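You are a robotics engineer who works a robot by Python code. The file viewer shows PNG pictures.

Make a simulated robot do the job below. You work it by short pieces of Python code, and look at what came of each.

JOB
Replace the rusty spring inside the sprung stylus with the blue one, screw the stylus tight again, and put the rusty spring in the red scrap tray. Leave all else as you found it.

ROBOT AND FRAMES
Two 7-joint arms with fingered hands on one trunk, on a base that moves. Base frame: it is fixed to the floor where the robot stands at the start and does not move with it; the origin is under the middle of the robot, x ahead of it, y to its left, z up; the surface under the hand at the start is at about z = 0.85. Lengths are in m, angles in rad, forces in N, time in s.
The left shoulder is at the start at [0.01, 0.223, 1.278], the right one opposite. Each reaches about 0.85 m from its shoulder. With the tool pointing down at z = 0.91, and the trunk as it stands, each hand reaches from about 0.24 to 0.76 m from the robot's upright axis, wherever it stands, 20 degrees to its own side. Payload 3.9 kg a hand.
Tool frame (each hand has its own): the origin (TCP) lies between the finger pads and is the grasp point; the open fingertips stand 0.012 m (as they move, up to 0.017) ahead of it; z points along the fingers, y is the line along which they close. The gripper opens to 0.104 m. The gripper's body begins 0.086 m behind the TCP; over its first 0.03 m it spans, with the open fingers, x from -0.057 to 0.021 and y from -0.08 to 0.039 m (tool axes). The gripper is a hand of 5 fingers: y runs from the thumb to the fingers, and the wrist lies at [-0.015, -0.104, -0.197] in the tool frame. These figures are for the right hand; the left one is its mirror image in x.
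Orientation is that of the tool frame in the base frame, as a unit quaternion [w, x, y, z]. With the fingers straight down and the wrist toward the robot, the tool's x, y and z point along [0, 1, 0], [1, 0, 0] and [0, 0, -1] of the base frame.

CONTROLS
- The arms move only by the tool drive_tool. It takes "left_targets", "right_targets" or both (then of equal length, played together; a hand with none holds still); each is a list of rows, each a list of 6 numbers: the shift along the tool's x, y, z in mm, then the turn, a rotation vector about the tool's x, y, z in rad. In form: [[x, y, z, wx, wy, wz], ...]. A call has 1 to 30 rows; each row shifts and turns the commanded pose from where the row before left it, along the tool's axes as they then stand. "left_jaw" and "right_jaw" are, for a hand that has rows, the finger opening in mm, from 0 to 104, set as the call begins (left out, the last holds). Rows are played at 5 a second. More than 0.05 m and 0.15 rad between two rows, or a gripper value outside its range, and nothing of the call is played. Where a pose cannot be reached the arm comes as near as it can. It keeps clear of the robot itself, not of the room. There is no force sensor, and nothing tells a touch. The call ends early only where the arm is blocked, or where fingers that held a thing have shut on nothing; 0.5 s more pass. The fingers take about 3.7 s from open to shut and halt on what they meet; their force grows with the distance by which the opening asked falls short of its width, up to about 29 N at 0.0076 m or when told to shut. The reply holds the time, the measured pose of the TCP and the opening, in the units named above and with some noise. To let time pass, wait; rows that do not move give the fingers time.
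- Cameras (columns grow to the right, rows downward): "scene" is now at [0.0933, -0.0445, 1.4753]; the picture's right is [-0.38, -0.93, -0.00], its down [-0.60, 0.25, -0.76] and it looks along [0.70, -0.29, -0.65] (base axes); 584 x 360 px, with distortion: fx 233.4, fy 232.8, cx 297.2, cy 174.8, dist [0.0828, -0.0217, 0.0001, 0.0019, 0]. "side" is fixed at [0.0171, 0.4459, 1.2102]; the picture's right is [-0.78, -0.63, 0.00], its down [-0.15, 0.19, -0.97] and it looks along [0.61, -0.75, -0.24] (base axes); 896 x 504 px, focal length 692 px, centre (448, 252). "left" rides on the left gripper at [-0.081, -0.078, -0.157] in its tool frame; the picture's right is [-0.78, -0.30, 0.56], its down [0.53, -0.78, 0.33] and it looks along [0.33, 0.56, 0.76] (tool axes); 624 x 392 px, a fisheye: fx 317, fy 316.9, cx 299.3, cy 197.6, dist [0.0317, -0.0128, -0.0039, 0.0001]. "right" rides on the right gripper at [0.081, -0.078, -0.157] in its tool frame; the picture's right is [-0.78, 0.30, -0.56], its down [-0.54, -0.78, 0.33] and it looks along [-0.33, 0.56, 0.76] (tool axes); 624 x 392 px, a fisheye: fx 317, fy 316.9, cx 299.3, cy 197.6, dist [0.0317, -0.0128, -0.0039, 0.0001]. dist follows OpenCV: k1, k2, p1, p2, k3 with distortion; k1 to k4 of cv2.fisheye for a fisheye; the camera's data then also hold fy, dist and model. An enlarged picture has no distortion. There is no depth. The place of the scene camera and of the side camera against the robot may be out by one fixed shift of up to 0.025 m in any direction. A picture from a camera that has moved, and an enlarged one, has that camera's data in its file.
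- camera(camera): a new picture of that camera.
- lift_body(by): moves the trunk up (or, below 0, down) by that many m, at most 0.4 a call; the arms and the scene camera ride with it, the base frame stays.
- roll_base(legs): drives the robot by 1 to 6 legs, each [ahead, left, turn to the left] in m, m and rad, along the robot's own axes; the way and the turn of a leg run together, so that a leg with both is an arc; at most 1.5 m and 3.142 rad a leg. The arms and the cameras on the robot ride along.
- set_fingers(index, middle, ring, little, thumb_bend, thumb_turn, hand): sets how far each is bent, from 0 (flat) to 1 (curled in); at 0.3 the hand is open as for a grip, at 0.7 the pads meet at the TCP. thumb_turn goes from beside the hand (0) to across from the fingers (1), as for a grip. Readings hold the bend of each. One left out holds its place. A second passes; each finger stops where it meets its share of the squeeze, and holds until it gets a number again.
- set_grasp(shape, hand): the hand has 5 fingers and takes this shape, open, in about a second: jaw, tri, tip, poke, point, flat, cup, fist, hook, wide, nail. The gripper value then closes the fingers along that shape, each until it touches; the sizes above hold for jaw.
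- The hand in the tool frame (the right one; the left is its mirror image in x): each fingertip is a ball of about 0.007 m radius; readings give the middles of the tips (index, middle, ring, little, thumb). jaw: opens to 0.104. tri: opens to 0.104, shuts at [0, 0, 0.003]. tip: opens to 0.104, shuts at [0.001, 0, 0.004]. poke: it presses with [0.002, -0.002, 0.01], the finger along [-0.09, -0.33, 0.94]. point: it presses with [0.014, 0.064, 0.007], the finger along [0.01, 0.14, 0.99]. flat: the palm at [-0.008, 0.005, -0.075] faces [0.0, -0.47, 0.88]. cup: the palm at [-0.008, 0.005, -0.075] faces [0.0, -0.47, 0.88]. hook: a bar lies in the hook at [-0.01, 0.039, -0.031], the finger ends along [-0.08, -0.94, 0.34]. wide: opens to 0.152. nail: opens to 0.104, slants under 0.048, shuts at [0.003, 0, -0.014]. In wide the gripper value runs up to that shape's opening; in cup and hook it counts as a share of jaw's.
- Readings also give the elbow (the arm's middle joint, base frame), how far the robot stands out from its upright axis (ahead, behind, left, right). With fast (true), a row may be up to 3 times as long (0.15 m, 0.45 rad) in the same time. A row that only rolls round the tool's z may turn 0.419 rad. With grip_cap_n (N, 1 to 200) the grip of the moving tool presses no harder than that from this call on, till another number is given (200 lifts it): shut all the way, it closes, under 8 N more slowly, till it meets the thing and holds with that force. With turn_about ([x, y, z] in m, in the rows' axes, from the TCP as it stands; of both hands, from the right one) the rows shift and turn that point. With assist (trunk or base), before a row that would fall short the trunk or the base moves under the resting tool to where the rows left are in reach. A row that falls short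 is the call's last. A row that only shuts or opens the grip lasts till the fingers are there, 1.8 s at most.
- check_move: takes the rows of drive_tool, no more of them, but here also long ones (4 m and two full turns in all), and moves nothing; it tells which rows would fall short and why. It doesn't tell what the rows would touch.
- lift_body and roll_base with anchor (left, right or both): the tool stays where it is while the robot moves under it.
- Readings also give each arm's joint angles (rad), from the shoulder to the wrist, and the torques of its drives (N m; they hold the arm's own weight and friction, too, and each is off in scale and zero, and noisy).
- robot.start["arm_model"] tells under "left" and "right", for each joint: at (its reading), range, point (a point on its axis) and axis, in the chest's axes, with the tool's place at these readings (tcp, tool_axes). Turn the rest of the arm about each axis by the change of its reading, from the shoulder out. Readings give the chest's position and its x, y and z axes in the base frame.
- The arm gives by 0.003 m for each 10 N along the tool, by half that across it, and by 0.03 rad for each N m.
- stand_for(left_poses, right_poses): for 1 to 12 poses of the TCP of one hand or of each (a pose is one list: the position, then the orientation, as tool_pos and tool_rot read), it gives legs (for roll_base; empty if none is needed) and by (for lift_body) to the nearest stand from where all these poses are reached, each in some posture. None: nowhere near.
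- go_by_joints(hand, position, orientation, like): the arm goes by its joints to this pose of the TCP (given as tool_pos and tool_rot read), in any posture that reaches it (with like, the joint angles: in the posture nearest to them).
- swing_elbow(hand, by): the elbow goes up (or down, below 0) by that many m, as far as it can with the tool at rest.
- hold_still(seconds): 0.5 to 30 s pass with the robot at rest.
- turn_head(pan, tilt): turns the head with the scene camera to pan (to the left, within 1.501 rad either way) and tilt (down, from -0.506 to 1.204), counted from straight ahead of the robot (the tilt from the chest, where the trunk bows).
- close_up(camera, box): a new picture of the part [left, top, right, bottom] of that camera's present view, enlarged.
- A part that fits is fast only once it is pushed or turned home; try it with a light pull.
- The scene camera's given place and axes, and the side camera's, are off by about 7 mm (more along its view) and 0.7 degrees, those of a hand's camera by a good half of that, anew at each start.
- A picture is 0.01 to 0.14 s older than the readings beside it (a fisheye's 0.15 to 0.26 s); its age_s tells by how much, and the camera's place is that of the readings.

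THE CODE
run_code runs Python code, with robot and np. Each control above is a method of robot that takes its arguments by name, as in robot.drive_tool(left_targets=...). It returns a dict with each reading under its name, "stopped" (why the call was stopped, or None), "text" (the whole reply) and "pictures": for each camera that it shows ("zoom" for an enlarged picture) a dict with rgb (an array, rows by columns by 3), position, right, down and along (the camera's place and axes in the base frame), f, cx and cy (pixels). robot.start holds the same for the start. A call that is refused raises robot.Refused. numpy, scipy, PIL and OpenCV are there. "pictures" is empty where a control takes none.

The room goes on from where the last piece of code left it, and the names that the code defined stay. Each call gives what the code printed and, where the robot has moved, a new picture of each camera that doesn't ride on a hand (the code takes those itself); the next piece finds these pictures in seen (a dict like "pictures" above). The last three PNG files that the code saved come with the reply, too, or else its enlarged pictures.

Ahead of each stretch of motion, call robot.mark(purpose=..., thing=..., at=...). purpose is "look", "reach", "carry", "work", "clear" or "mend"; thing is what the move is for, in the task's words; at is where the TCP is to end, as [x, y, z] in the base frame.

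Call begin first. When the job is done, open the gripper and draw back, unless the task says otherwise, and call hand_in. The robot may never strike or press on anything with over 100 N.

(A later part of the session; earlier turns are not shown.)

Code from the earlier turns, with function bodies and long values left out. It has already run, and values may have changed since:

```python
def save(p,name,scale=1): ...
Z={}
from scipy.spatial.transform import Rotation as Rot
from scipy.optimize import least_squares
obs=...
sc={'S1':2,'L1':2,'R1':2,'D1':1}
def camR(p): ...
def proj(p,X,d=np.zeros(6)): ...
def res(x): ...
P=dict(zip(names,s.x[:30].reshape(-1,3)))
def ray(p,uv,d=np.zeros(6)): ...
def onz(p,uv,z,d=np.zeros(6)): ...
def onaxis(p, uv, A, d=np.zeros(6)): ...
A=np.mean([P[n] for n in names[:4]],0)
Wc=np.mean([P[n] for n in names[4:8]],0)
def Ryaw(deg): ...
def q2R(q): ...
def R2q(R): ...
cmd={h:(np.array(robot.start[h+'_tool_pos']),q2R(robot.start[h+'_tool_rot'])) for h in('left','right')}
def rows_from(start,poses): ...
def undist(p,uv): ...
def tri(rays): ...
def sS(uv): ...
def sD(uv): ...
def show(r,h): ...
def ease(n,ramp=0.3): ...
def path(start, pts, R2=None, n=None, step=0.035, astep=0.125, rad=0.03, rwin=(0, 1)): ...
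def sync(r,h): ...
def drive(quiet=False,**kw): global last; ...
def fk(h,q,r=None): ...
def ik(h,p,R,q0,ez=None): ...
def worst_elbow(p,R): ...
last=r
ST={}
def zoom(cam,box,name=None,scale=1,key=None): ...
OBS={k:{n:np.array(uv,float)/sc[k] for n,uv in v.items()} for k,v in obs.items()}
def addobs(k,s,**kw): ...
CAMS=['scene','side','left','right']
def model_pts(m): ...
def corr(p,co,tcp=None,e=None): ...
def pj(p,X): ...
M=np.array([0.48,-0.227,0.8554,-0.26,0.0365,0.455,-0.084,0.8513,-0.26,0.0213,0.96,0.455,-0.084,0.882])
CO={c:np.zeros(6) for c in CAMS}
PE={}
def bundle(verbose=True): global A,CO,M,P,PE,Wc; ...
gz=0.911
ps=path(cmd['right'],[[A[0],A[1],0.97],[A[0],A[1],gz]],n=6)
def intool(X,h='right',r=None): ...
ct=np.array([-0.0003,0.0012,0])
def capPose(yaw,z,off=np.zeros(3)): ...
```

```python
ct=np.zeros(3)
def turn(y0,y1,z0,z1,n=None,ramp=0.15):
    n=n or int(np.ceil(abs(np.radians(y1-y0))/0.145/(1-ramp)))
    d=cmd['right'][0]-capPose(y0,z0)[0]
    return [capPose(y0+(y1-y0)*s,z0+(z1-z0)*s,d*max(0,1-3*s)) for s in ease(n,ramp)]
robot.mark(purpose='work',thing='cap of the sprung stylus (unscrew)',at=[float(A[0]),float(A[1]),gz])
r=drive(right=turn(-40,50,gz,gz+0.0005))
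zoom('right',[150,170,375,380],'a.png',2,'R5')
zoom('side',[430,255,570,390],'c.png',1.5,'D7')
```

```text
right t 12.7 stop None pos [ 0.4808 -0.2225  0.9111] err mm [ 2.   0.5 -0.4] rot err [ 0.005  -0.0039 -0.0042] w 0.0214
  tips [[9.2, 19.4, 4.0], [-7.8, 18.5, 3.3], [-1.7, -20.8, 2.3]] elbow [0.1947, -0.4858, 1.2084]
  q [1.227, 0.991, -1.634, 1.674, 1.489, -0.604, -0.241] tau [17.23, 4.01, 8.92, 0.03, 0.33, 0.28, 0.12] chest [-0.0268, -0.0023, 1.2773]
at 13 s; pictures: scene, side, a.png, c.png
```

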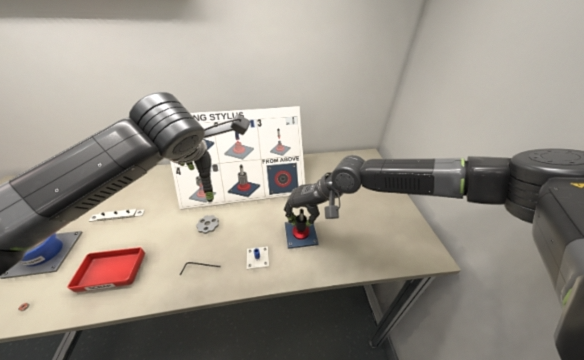

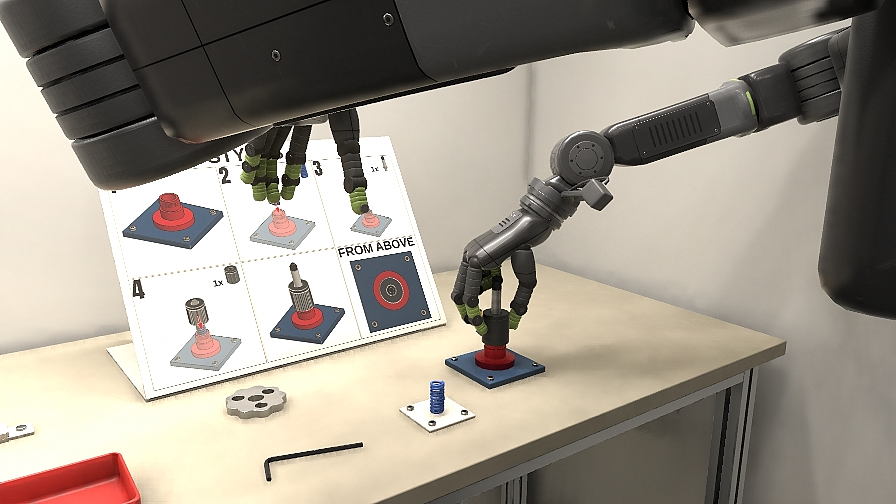

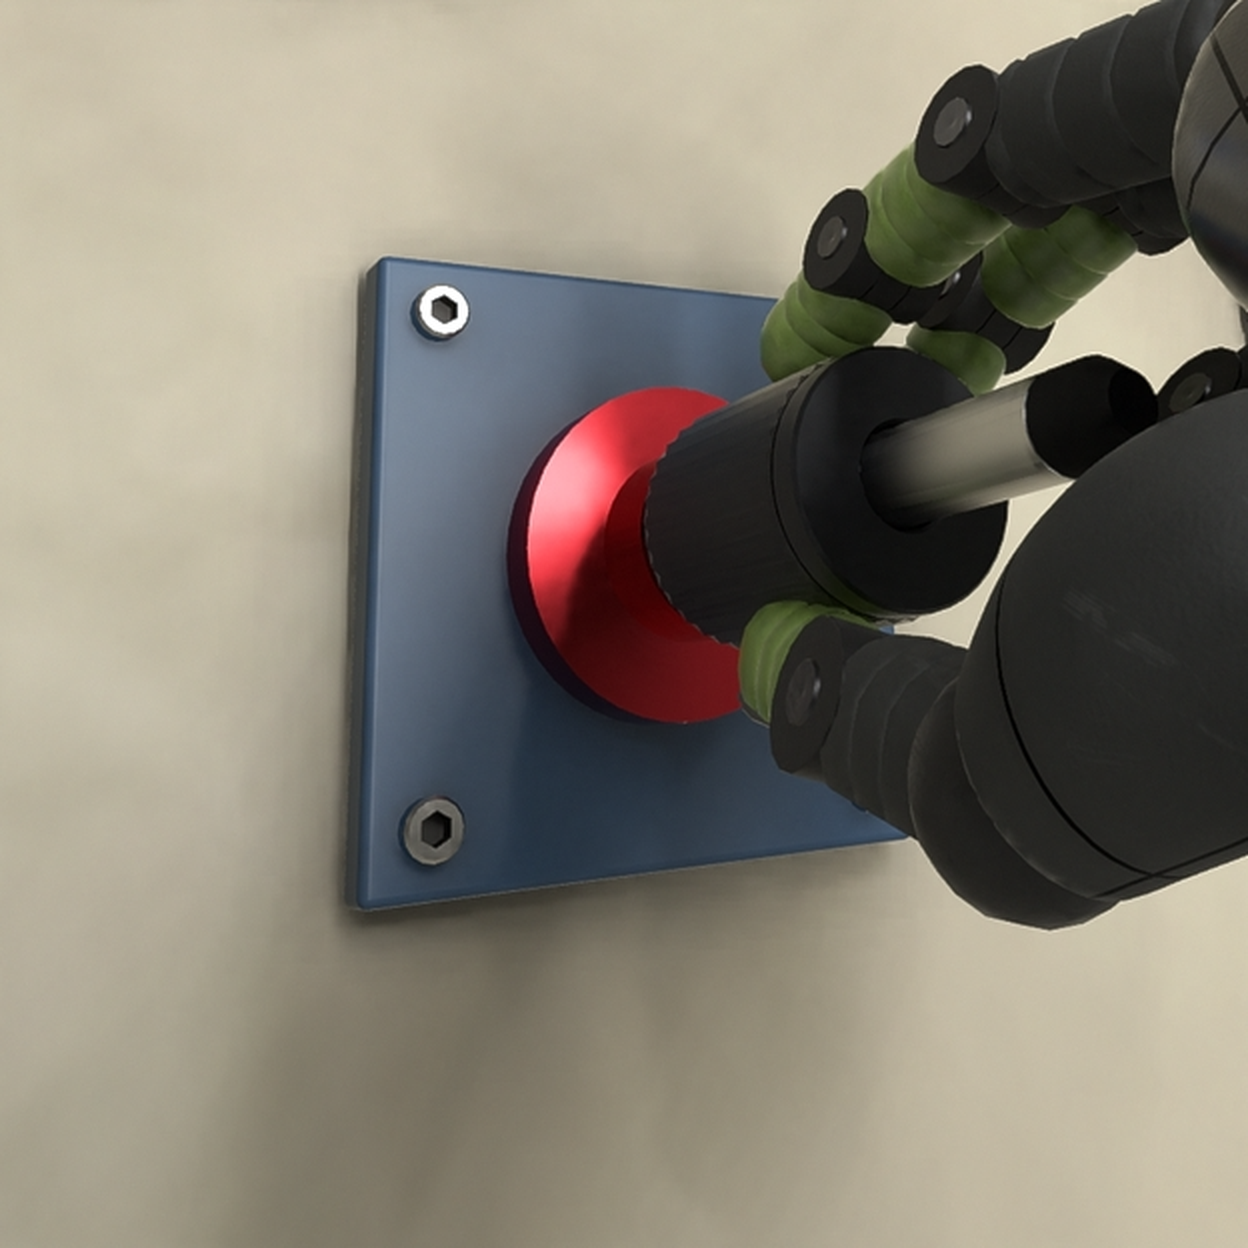

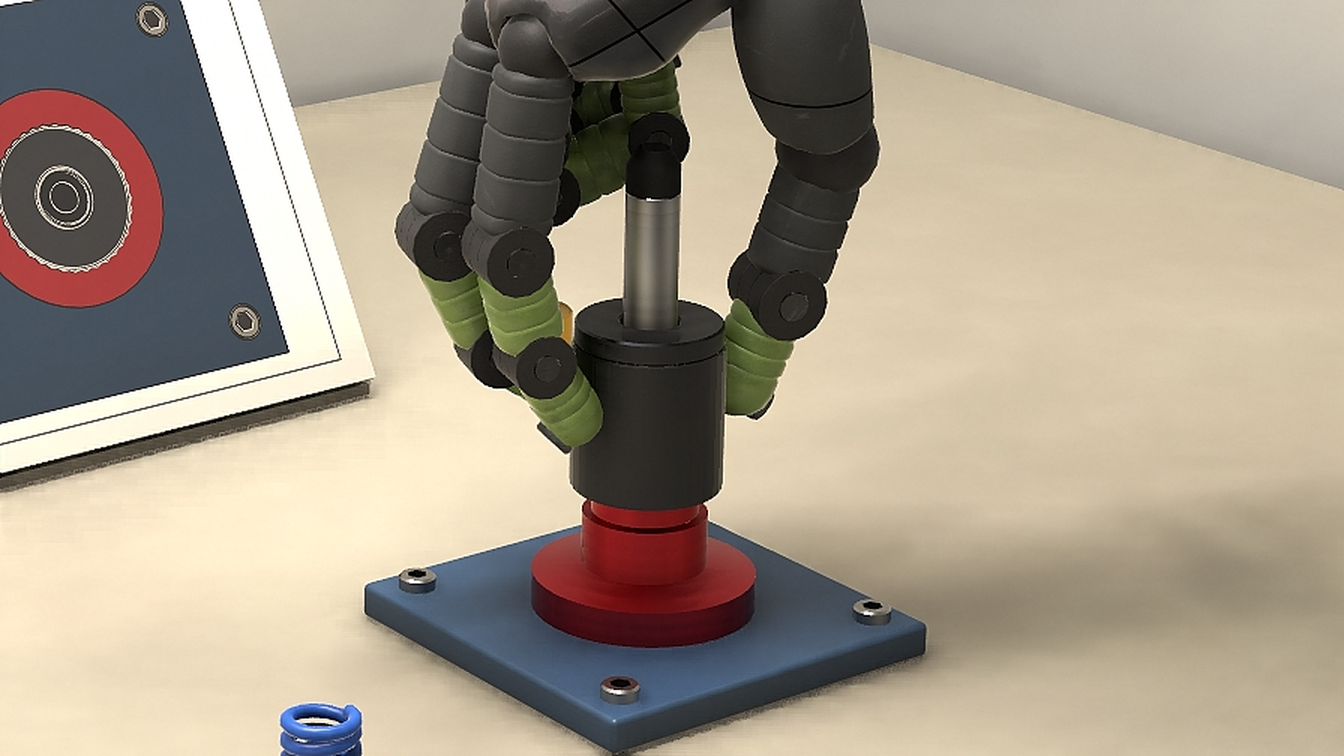

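```python
from scipy.ndimage import map_coordinates
def cp(k): 
    p=Z[k] if isinstance(k,str) else k
    return corr(p,CO[p['cam']])
A_ref=A.copy(); CO_ref=CO['side'].copy()
def capbottom(k):
    p=Z[k] if isinstance(k,str) else k; p=corr(p,CO_ref); im=p['rgb'].astype(float); red=im[...,0]-im[...,1]
    n=p['position'][:2]-A_ref[:2]; a0=np.arctan2(n[1],n[0]); zs=np.arange(0.8835,0.915,0.00005); out=[]
    for a in np.linspace(-0.45,0.45,19):
        X=np.c_[np.full(len(zs),A_ref[0]+0.0168*np.cos(a0+a)),np.full(len(zs),A_ref[1]+0.0168*np.sin(a0+a)),zs]
        uv=pj(p,X); v=map_coordinates(red,[uv[:,1]-.5,uv[:,0]-.5],order=1)
        i=np.where(v>35)[0]
        if len(i):
            j=i[-1]; hi=v[max(0,j-16):j+1].max(); i2=np.where(v>hi/2)[0]; out.append(zs[i2[-1]])
    return round(float(np.median(out)),5),round(float(np.std(out)),5)
for k in['D1','D2','D4','D5','D6','D7']: print(k,capbottom(k))
SB=[460,290,540,374]
print(capbottom(zoom('side',SB,'a.png',1.5)))
addobs('R4',1.5,B4=(256,237),B1=(237,683)); addobs('R5',2,B1=(444,310),B2=(435,830))
bundle(False); print({k:np.round(v*1000,1).tolist() for k,v in PE.items()})
```

```text
D1 (0.8858, 5e-05)
D2 (0.88575, 2e-05)
D4 (0.8858, 4e-05)
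D5 (0.88575, 4e-05)
D6 (0.88575, 4e-05)
D7 (0.8861, 3e-05)
(0.8861, 2e-05)
cost 65.59685930964528 M [ 0.48   -0.2232  0.8597 -0.256   0.036   0.455  -0.0821  0.8558 -0.2565  0.021   0.9629  0.4551 -0.0821  0.8863] sd [0.0002 0.0002 0.0006]
{'scene': array([ 0.0033,  0.0097,  0.019 , -0.0086,  0.008 ,  0.0002]), 'side': array([ 0.0048,  0.0099,  0.0055,  0.0029, -0.0007, -0.0094]), 'left': array([-0.0056, -0.0004, -0.0004, -0.0013, -0.0031,  0.0005]), 'right': array([-0.0003, -0.0044, -0.0012,  0.0092, -0.0059,  0.0015])}
{('scene', 0.0): [0.0, -0.0, -0.0, -0.0, 0.3, -0.2], ('left', 0.0): [0.0, 0.1, 0.1, 0.1, 0.1, 0.1], ('right', 0.0): [-0.2, 0.0, 0.0, -0.4, 0.9, 2.1], ('right', 6.2): [0.9, 0.2, -0.5, 0.4, -1.5, 1.3], ('right', 7.9): [-0.4, 0.4, -0.1, 0.4, 1.1, 0.5], ('right', 9.8): [0.0, -0.9, 0.4, -0.7, 0.1, 0.8], ('right', 12.7): [-0.3, 0.3, 0.1, 1.7, 0.1, -3.5]}
at 13 s; pictures: a.png
```

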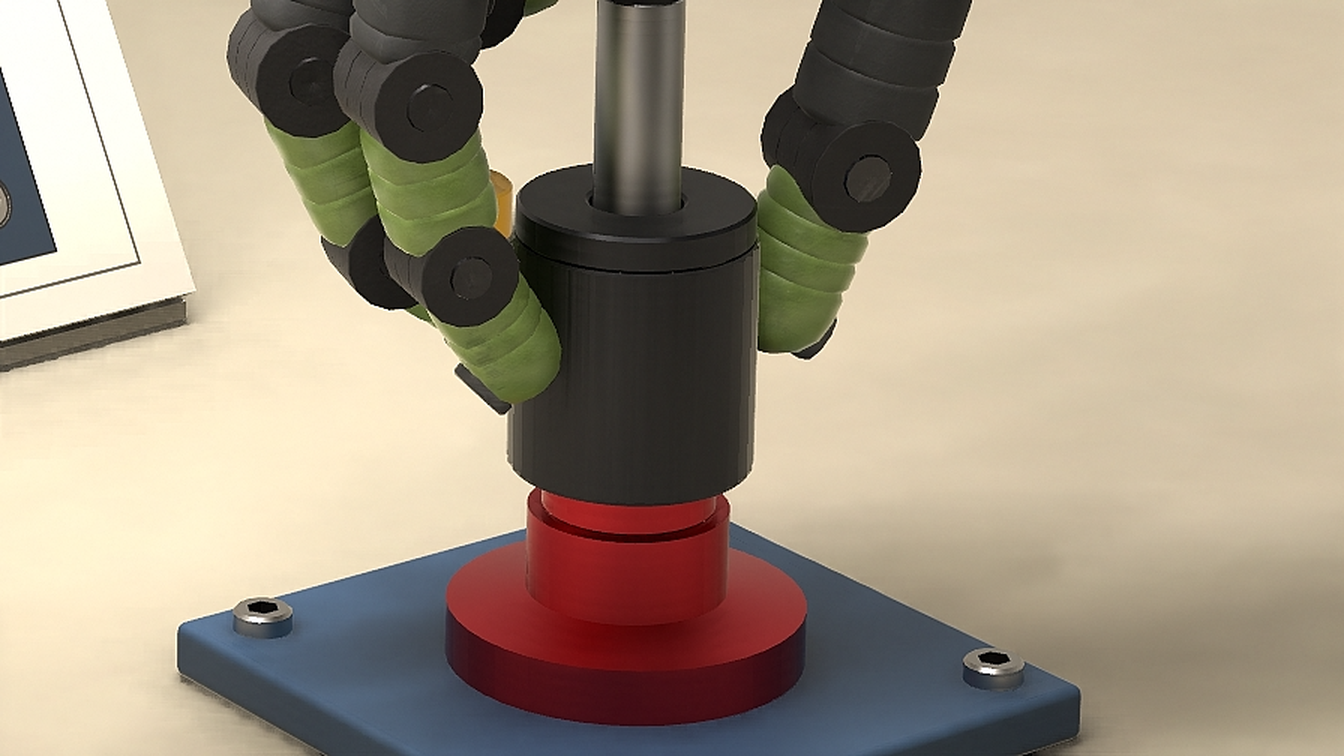

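```python
import inspect
r=drive(right=turn(50,160,gz+0.0005,gz+0.0018))
print(capbottom(zoom('side',SB,'c.png',1.2,'D8')))
zoom('right',[150,170,375,380],'a.png',2,'R6')
```

```text
right t 16.2 stop None pos [ 0.4797 -0.2203  0.9118] err mm [-0.3  2.9 -1. ] rot err [ 0.0093  0.0041 -0.0019] w 0.0206
  tips [[11.1, 19.3, 4.0], [-7.8, 18.5, 3.3], [1.3, -20.9, 1.6]] elbow [0.3036, -0.3398, 1.1912]
  q [1.295, 0.422, -1.593, 0.81, 1.922, -1.778, -2.405] tau [27.23, 4.3, 5.1, -1.81, -0.55, -1.73, 0.22] chest [-0.0257, 0.0, 1.2761]
(0.88655, 2e-05)
at 16 s; pictures: scene, side, c.png, a.png
```

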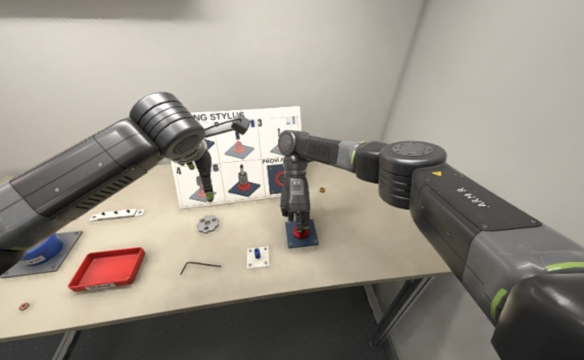

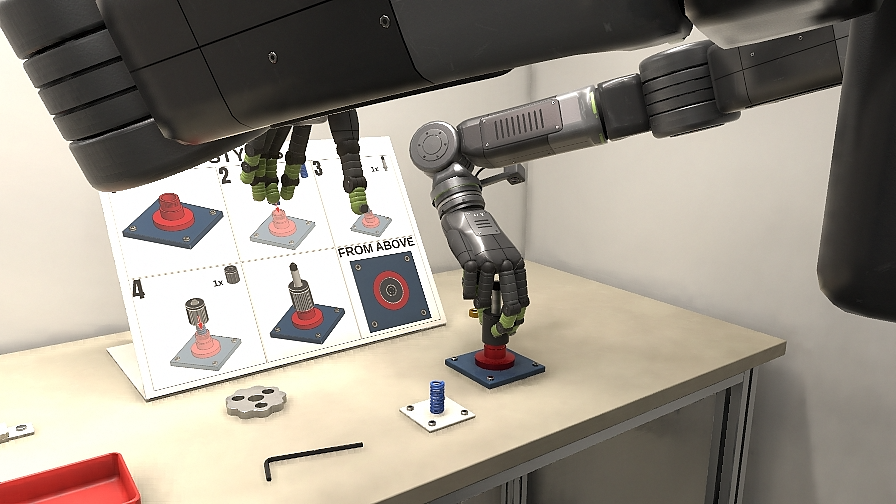

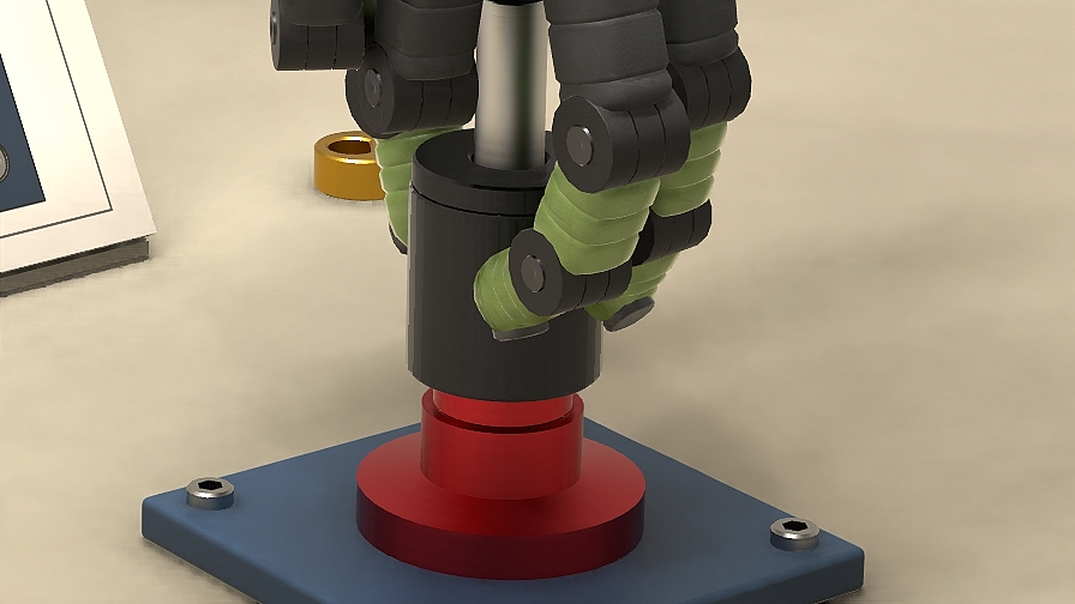

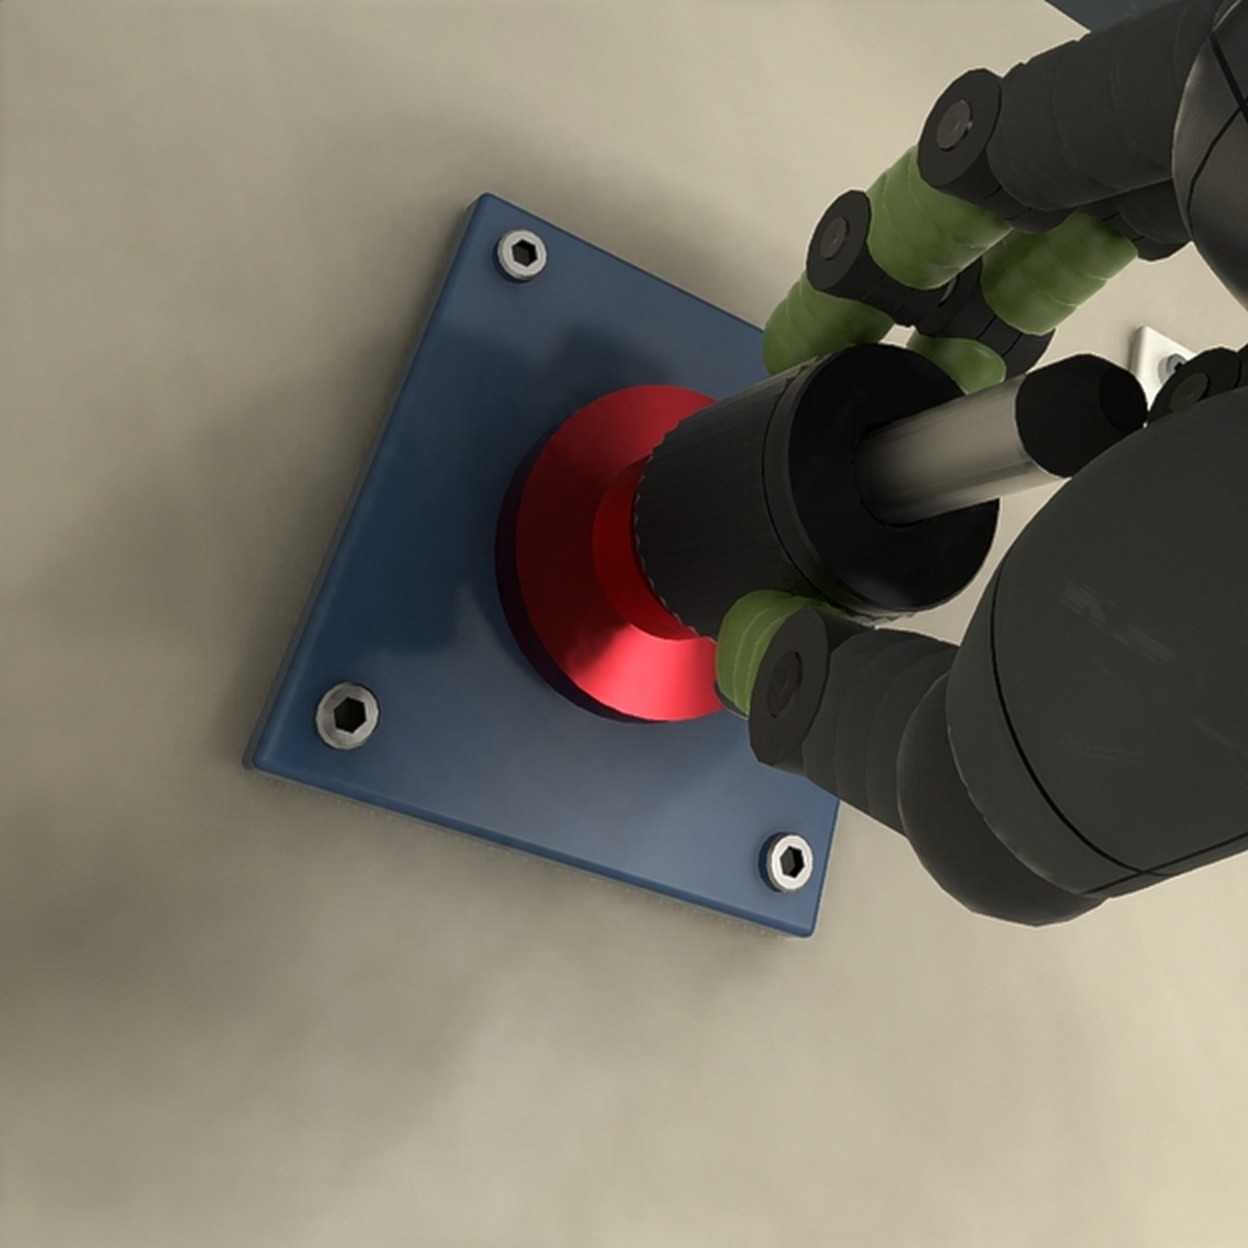

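```python
PSIG=0.0006
def bundle(verbose=False):
    global M,CO,PE,P,A,Wc
    sts=[]; tips=[]
    for k,o in OBS.items():
        t=ST[k]['clock']
        if Z[k]['cam'] in('left','right','scene') and (Z[k]['cam'],t) not in sts: sts.append((Z[k]['cam'],t))
        for n in o:
            if n[:-1] in('left','right'):
                if (n[:-1],t) not in sts: sts.append((n[:-1],t))
                if (n,t) not in tips: tips.append((n,t))
    def unpack(x):
        return x[:14],dict(zip(CAMS,x[14:38].reshape(4,6))),dict(zip(sts,x[38:38+6*len(sts)].reshape(-1,6))),dict(zip(tips,x[38+6*len(sts):].reshape(-1,3)))
    def res(x,pr=False):
        m,co,pe,te=unpack(x); pts=model_pts(m); out=[]
        for k,o in OBS.items():
            c=Z[k]['cam']; st=ST[k]; t=st['clock']
            p=corr(Z[k],co[c]) if c=='side' else corr(Z[k],co[c],np.array(st[c+'_tool_pos']) if c!='scene' else Z[k]['position'],pe[(c,t)])
            ee=[]
            for n,uv in o.items():
                sg=max(0.5,p['f']/2500)
                if n in pts:
                    X=pts[n]
                    if n in('T','SP'): sg*=2.5
                else:
                    h=n[:-1]; e=pe[(h,t)]; X=np.array(st[h+'_tool_pos'])+e[:3]+Rot.from_rotvec(e[3:]).apply(q2R(st[h+'_tool_rot'])@(np.array(st[h+'_fingertips'][int(n[-1])])+te[(n,t)])); sg*=2.5
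                d=pj(p,X)-uv; out.append(d/sg); ee.append((n,np.round(d,1).tolist()))
            if pr: print(k,ee)
        for c in CAMS:
            s=(0.01,0.008) if c in('scene','side') else (0.003,0.005)
            out+=[co[c][:3]/s[0],co[c][3:]/s[1]]
        for e in pe.values(): out+=[e[:3]/PSIG,e[3:]/0.0018]
        for e in te.values(): out.append(e/np.array([0.0005,0.001,0.0006]))
        return np.concatenate(out)
    x0=np.r_[M,np.concatenate([CO[c] for c in CAMS]),np.concatenate([PE.get(s,np.zeros(6)) for s in sts]),np.zeros(3*len(tips))]
    s=least_squares(res,x0,x_scale=0.002,method='lm'); M,CO,PE,te=unpack(s.x); P=model_pts(M); A=M[:3].copy(); Wc=M[5:8].copy()
    sd=np.sqrt(np.diag(np.linalg.inv(s.jac.T@s.jac)))
    if verbose: res(s.x,True)
    print({k:np.round(v*1000,1).tolist() for k,v in list(PE.items())[-4:]})
    print('cost',round(s.cost,1),'M',M,'sd',sd[:3])
addobs('R6',2,B2=(524,253),B3=(349,715),B4=(791,861)); bundle()
robot.mark(purpose='work',thing='cap of the sprung stylus (regrip to unscrew)',at=[float(A[0]),float(A[1]),gz])
r=drive(right=[cmd['right']],right_jaw=50)
zoom('right',[150,170,375,380],'a.png',2,'R7')
```

```text
{('right', 7.9): [-0.4, 0.4, -0.1, 0.3, 1.3, 2.2], ('right', 9.8): [0.0, -1.0, 0.5, -0.1, 0.6, 2.0], ('right', 12.7): [0.0, 0.8, 0.4, 1.8, -0.2, -3.8], ('right', 16.2): [-0.5, -0.8, -0.2, -0.9, 1.2, -5.8]}
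cost 61.0 M [ 0.48   -0.2227  0.86   -0.255   0.0359  0.4549 -0.0817  0.8561 -0.2567  0.021   0.963   0.4551 -0.0817  0.8866] sd [0.0003 0.0003 0.0007]
right t 17.9 stop None pos [ 0.4799 -0.2231  0.9125] err mm [-0.1  0.1 -0.3] rot err [ 0.      0.     -0.0036] w 0.0505
  tips [[9.2, 32.1, 3.9], [-8.9, 31.8, 3.9], [-0.2, -32.4, 3.1]] elbow [0.3041, -0.3388, 1.1952]
  q [1.297, 0.426, -1.595, 0.812, 1.916, -1.778, -2.4] tau [24.17, 1.8, 5.91, -1.21, 0.36, -0.98, 0.05] chest [-0.027, 0.0004, 1.2767]
at 18 s; pictures: scene, side, a.png
```

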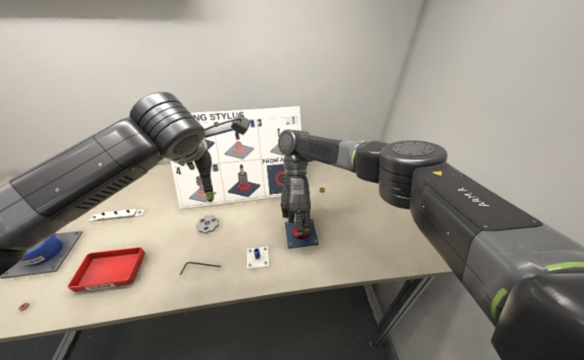

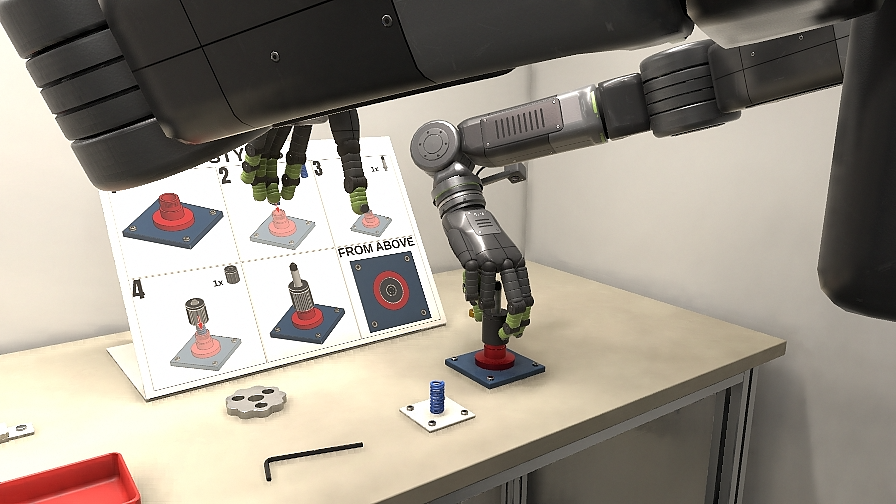

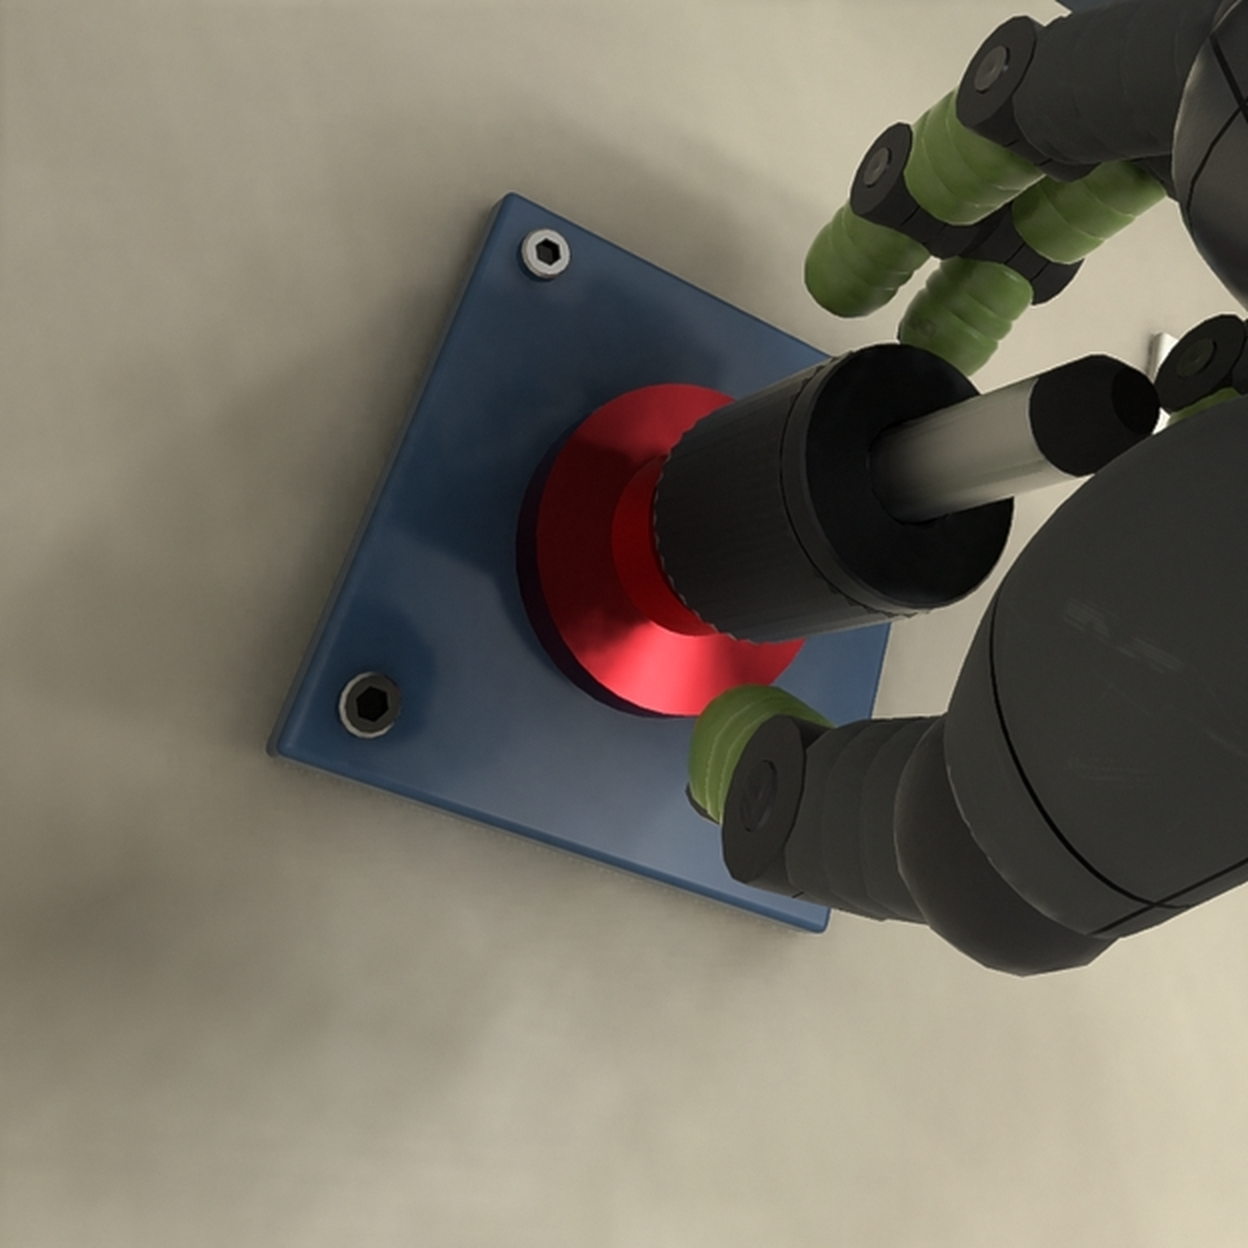

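```python
addobs('R7',2,B2=(548,251),B3=(372,704),right0=(848,273),right1=(946,335))
ct=np.array([0.0012,0,0])
def swing(y0,y1,z1,rate=0.26,ramp=0.25):
    # free roll about the tool's z; the small shift goes into the slow last rows
    n=int(np.ceil(abs(np.radians(y1-y0))/rate/(1-ramp))); s=ease(n,ramp); p0=cmd['right'][0]; p1=capPose(y1,z1)[0]
    slow=np.abs(np.diff(np.r_[0,s])*np.radians(y1-y0))<0.145; w=np.cumsum(slow)/slow.sum()
    return [(p0+(p1-p0)*w[i],Ryaw(y0+(y1-y0)*s[i])) for i in range(n)]
z=gz+0.0008
r=drive(right=swing(160,-45,z))
r=drive(right=[cmd['right']],right_jaw=0,grip_cap_n=18)
print(capbottom(zoom('side',SB)))
robot.mark(purpose='work',thing='cap of the sprung stylus (unscrew)',at=[float(A[0]),float(A[1]),z+0.002])
r=drive(right=turn(-45,160,z,z+0.0022))
print(capbottom(zoom('side',SB,'c.png',1.2,'D9')))
zoom('right',[150,170,375,380],'a.png',1.5,'R8')
```

```text
right t 22.1 stop None pos [ 0.4798 -0.2252  0.9116] err mm [ 0.7 -1.7 -0.2] rot err [ 0.0034 -0.0029 -0.004 ] w 0.0505
  tips [[9.2, 32.1, 3.9], [-8.9, 31.8, 3.9], [-0.2, -32.4, 3.1]] elbow [0.2322, -0.4179, 1.1353]
  q [0.983, 0.689, -1.34, 1.805, 0.478, -1.702, 1.84] tau [18.14, 3.37, 7.69, 0.23, -0.92, -0.45, 0.13] chest [-0.0267, -0.0021, 1.2779]
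right t 24.0 stop None pos [ 0.4802 -0.2248  0.9115] err mm [ 1.1 -1.3 -0.3] rot err [ 0.0026 -0.0011 -0.0032] w 0.0258
  tips [[9.2, 19.2, 3.3], [-9.6, 17.7, 2.6], [-0.5, -22.2, 3.2]] elbow [0.2322, -0.4179, 1.1353]
  q [0.983, 0.689, -1.342, 1.805, 0.476, -1.7, 1.838] tau [18.11, 3.48, 6.94, 0.48, -0.71, -0.61, 0.03] chest [-0.0265, -0.002, 1.278]
(0.8865, 2e-05)
right t 30.4 stop None pos [ 0.4794 -0.2217  0.9116] err mm [-1.  -0.2 -2.4] rot err [ 0.0049  0.0034 -0.0036] w 0.0239
  tips [[9.2, 19.2, 3.3], [-9.2, 18.7, 4.1], [-0.5, -22.2, 3.2]] elbow [0.3059, -0.3361, 1.1936]
  q [1.292, 0.421, -1.583, 0.806, 1.911, -1.785, -2.4] tau [28.17, 1.19, 7.5, -1.52, 0.11, -0.03, -0.02] chest [-0.0266, -0.002, 1.2779]
(0.8874, 2e-05)
at 30 s; pictures: scene, side, c.png, a.png
```

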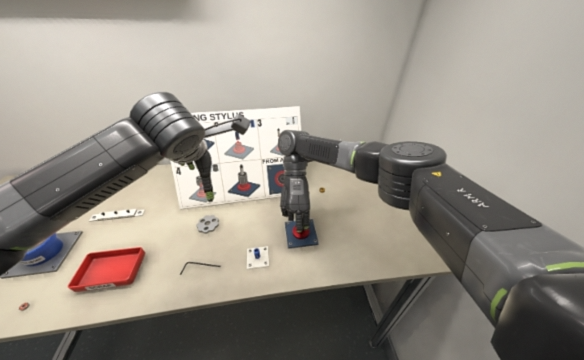

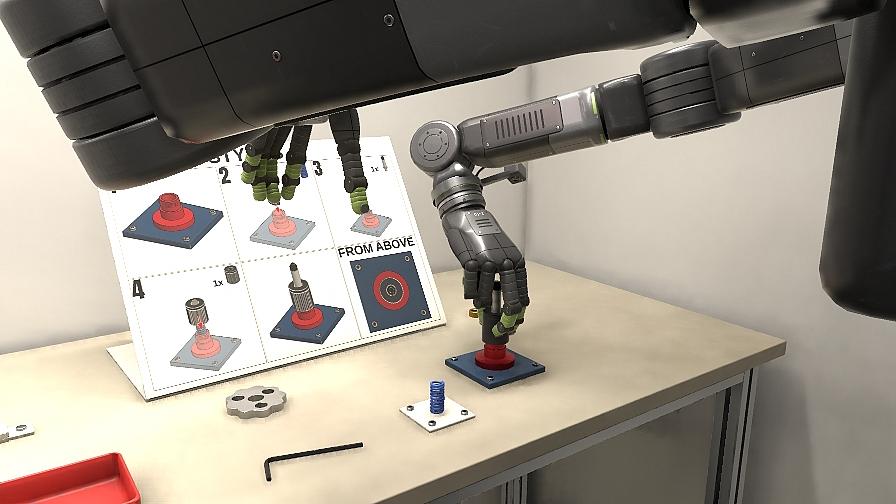

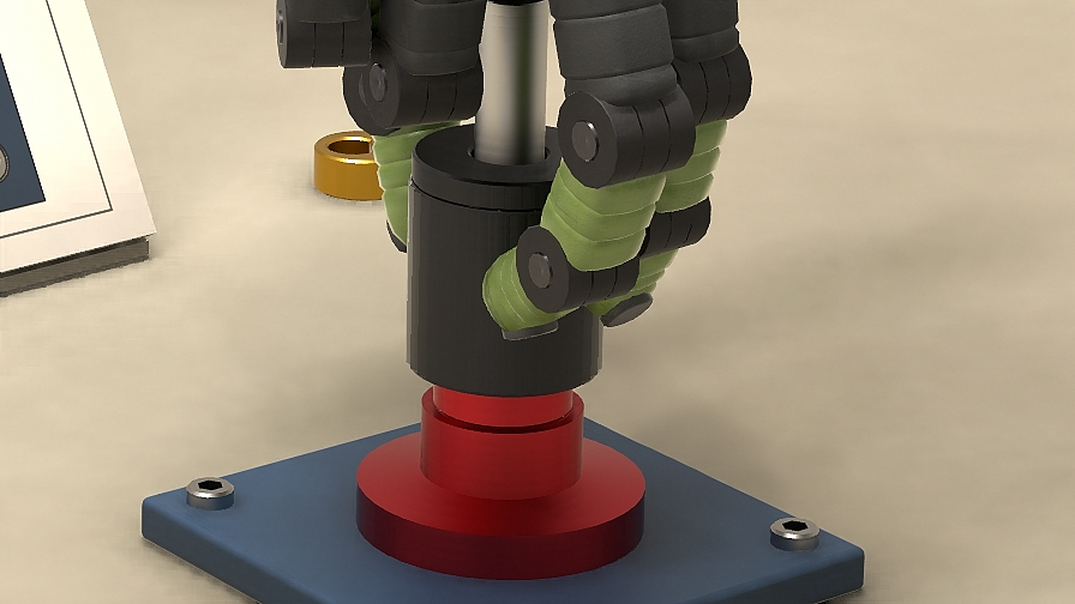

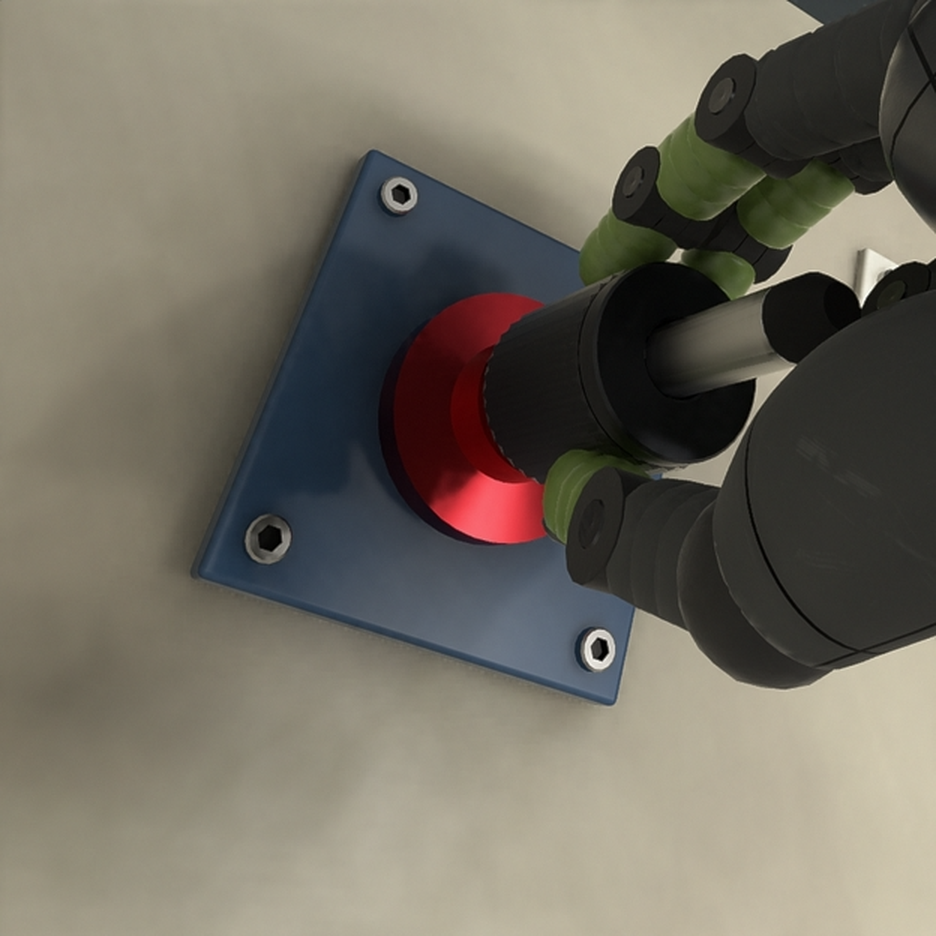

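```python
addobs('R8',1.5,B2=(401,194),B3=(269.5,538),B4=(598.5,649))
cb=0.8874; total=405
def unscrew_stroke():
    global cb,total
    z=gz+(cb-0.88575)
    robot.mark(purpose='work',thing='cap of the sprung stylus (regrip and unscrew)',at=[float(A[0]),float(A[1]),z+0.002])
    drive(right=[capPose(160,z)],right_jaw=50,quiet=True)
    drive(right=swing(160,-45,z),quiet=True)
    drive(right=[cmd['right']],right_jaw=0,quiet=True)
    c0=capbottom(zoom('side',SB))
    r=drive(right=turn(-45,160,z,z+0.0024))
    c1=capbottom(zoom('side',SB,'c.png',1.2)); total+=205
    print(total,c0,c1,'expected',0.88572+total/360*0.0015); cb=c1[0]
unscrew_stroke()
```

```text
right t 43.5 stop None pos [ 0.4808 -0.2219  0.9134] err mm [ 0.4 -0.4 -1.6] rot err [0.0077 0.0029 0.0009] w 0.0235
  tips [[8.8, 20.4, 3.5], [-8.6, 19.0, 3.4], [-0.4, -21.0, 2.9]] elbow [0.3028, -0.3383, 1.19]
  q [1.278, 0.419, -1.541, 0.801, 1.876, -1.803, -2.403] tau [29.36, -0.23, 7.5, -0.68, 0.46, 0.47, -0.08] chest [-0.0269, -0.0026, 1.278]
610 (0.8874, 2e-05) (0.88825, 2e-05) expected 0.8882616666666666
at 43 s; pictures: scene, side, c.png
```

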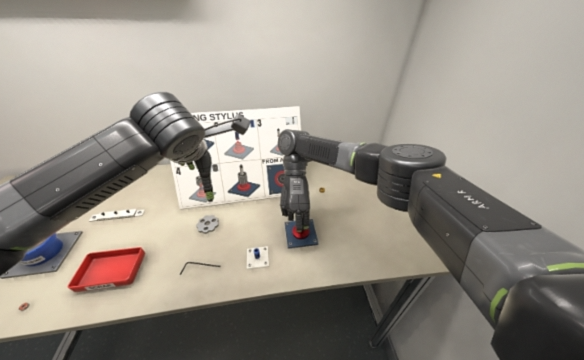

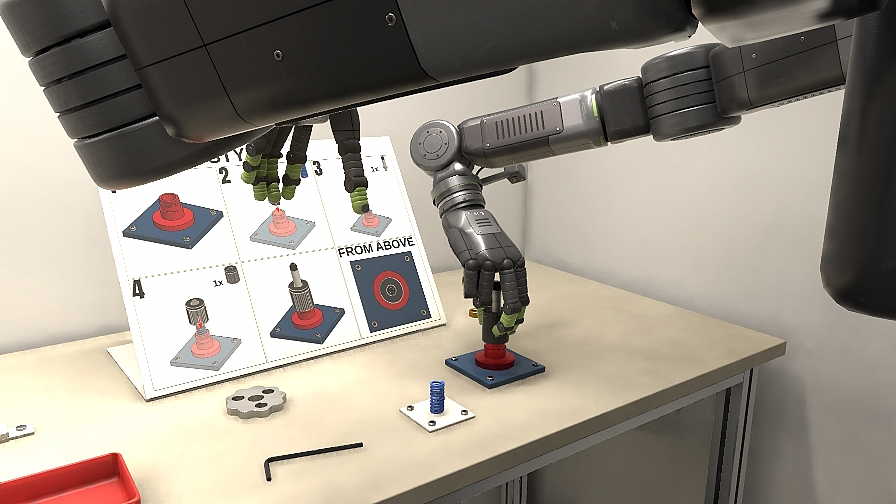

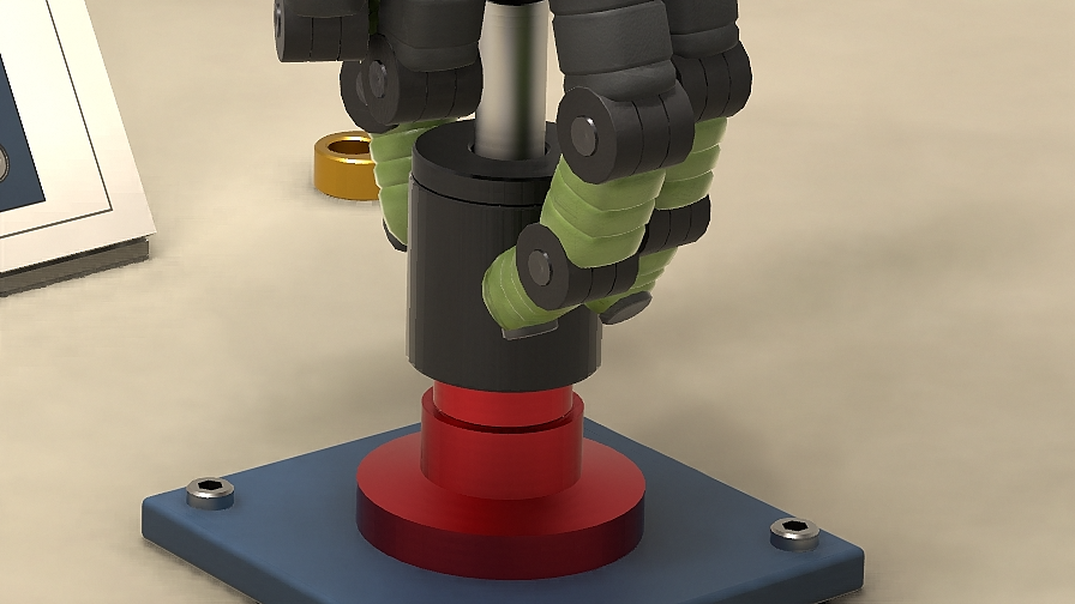

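```python
unscrew_stroke()
```

```text
right t 56.5 stop None pos [ 0.4803 -0.2231  0.9135] err mm [-0.1 -1.6 -2.4] rot err [ 0.0005  0.0028 -0.0036] w 0.0247
  tips [[8.8, 19.6, 4.5], [-8.8, 20.5, 3.6], [-1.4, -20.0, 3.2]] elbow [0.306, -0.3422, 1.1908]
  q [1.281, 0.421, -1.541, 0.808, 1.873, -1.805, -2.391] tau [29.45, -1.07, 7.72, -0.92, 0.57, 0.46, -0.08] chest [-0.0269, -0.0013, 1.2769]
815 (0.88825, 2e-05) (0.8889, 9e-05) expected 0.8891158333333333
at 56 s; pictures: scene, side, c.png
```

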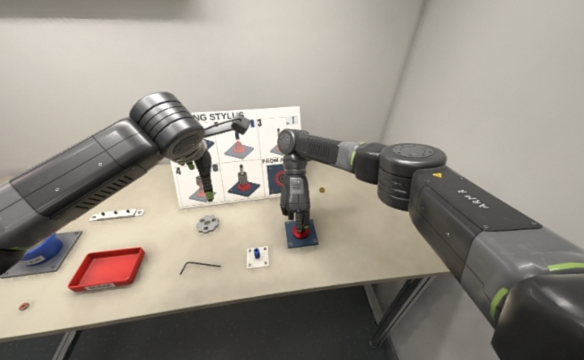

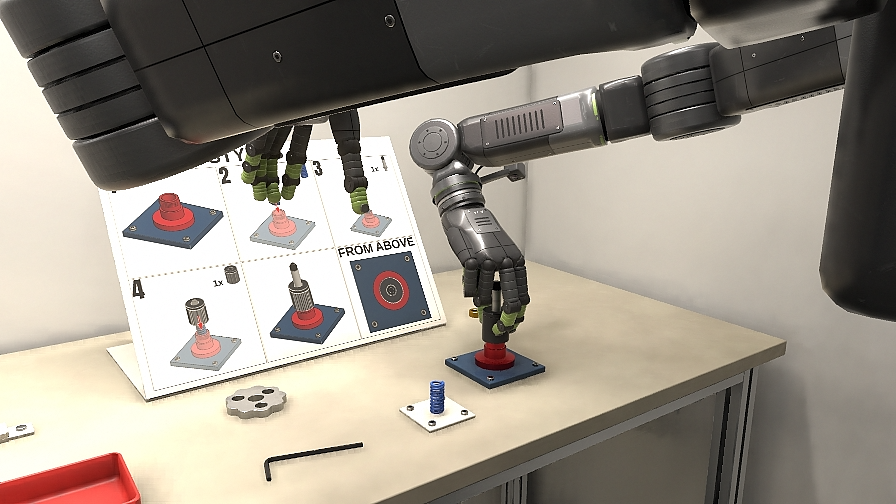

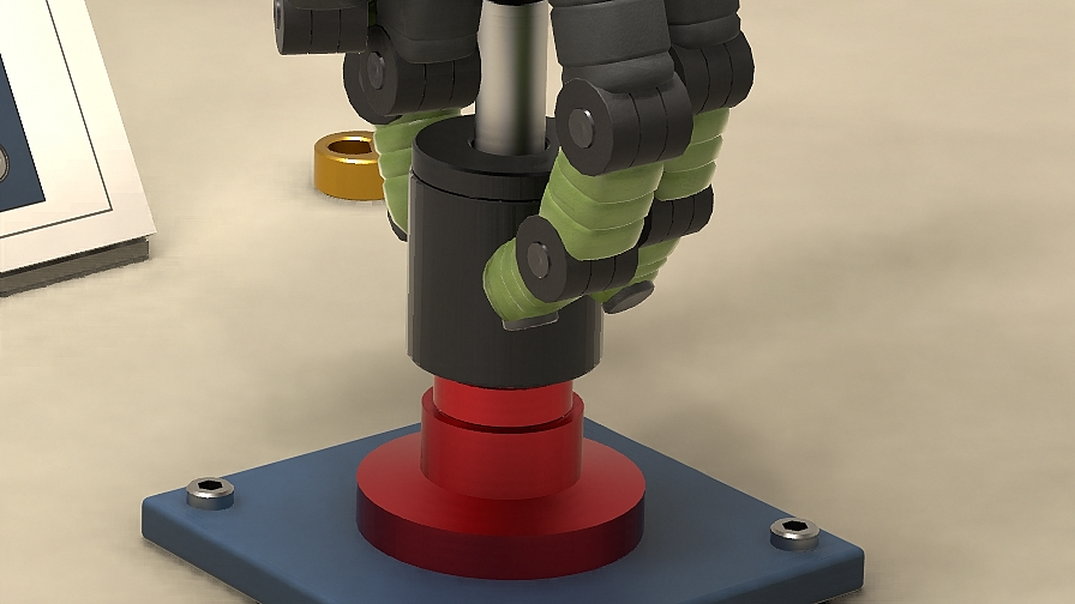

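```python
def capedge(k):
    p=Z[k] if isinstance(k,str) else k; p=corr(p,CO_ref); gch=p['rgb'][...,1].astype(float)
    n=p['position'][:2]-A_ref[:2]; a0=np.arctan2(n[1],n[0]); zs=np.arange(0.8835,0.900,0.00002); out=[]
    for sg in(-1,1):
        o=[]
        for a in np.linspace(1.02,1.2,8):
            X=np.c_[np.full(len(zs),A_ref[0]+0.0168*np.cos(a0+sg*a)),np.full(len(zs),A_ref[1]+0.0168*np.sin(a0+sg*a)),zs]
            uv=pj(p,X); v=map_coordinates(gch,[uv[:,1]-.5,uv[:,0]-.5],order=1); b=v>125
            i=np.where(b[:-1]&~b[1:])[0]
            if len(i): o.append(zs[i[0]])
        out.append(np.mean(o) if o else np.nan)
    return np.round([np.mean(out),*out],5)
for k in['D2','D5','D7','D8','D9']: print(k,capbottom(k),capedge(k))
p=zoom('side',[470,325,525,365],'c.png',1.2); print(capedge(p))
```

```text
D2 (0.88575, 2e-05) [0.886  0.886  0.8859]
D5 (0.88575, 4e-05) [0.886  0.886  0.8859]
D7 (0.8861, 3e-05) [0.8863 0.8864 0.8862]
D8 (0.88655, 2e-05) [0.8867 0.8867 0.8867]
D9 (0.8874, 2e-05) [0.8875 0.8876 0.8874]
[0.8892 0.8892 0.8892]
at 56 s; pictures: c.png
```

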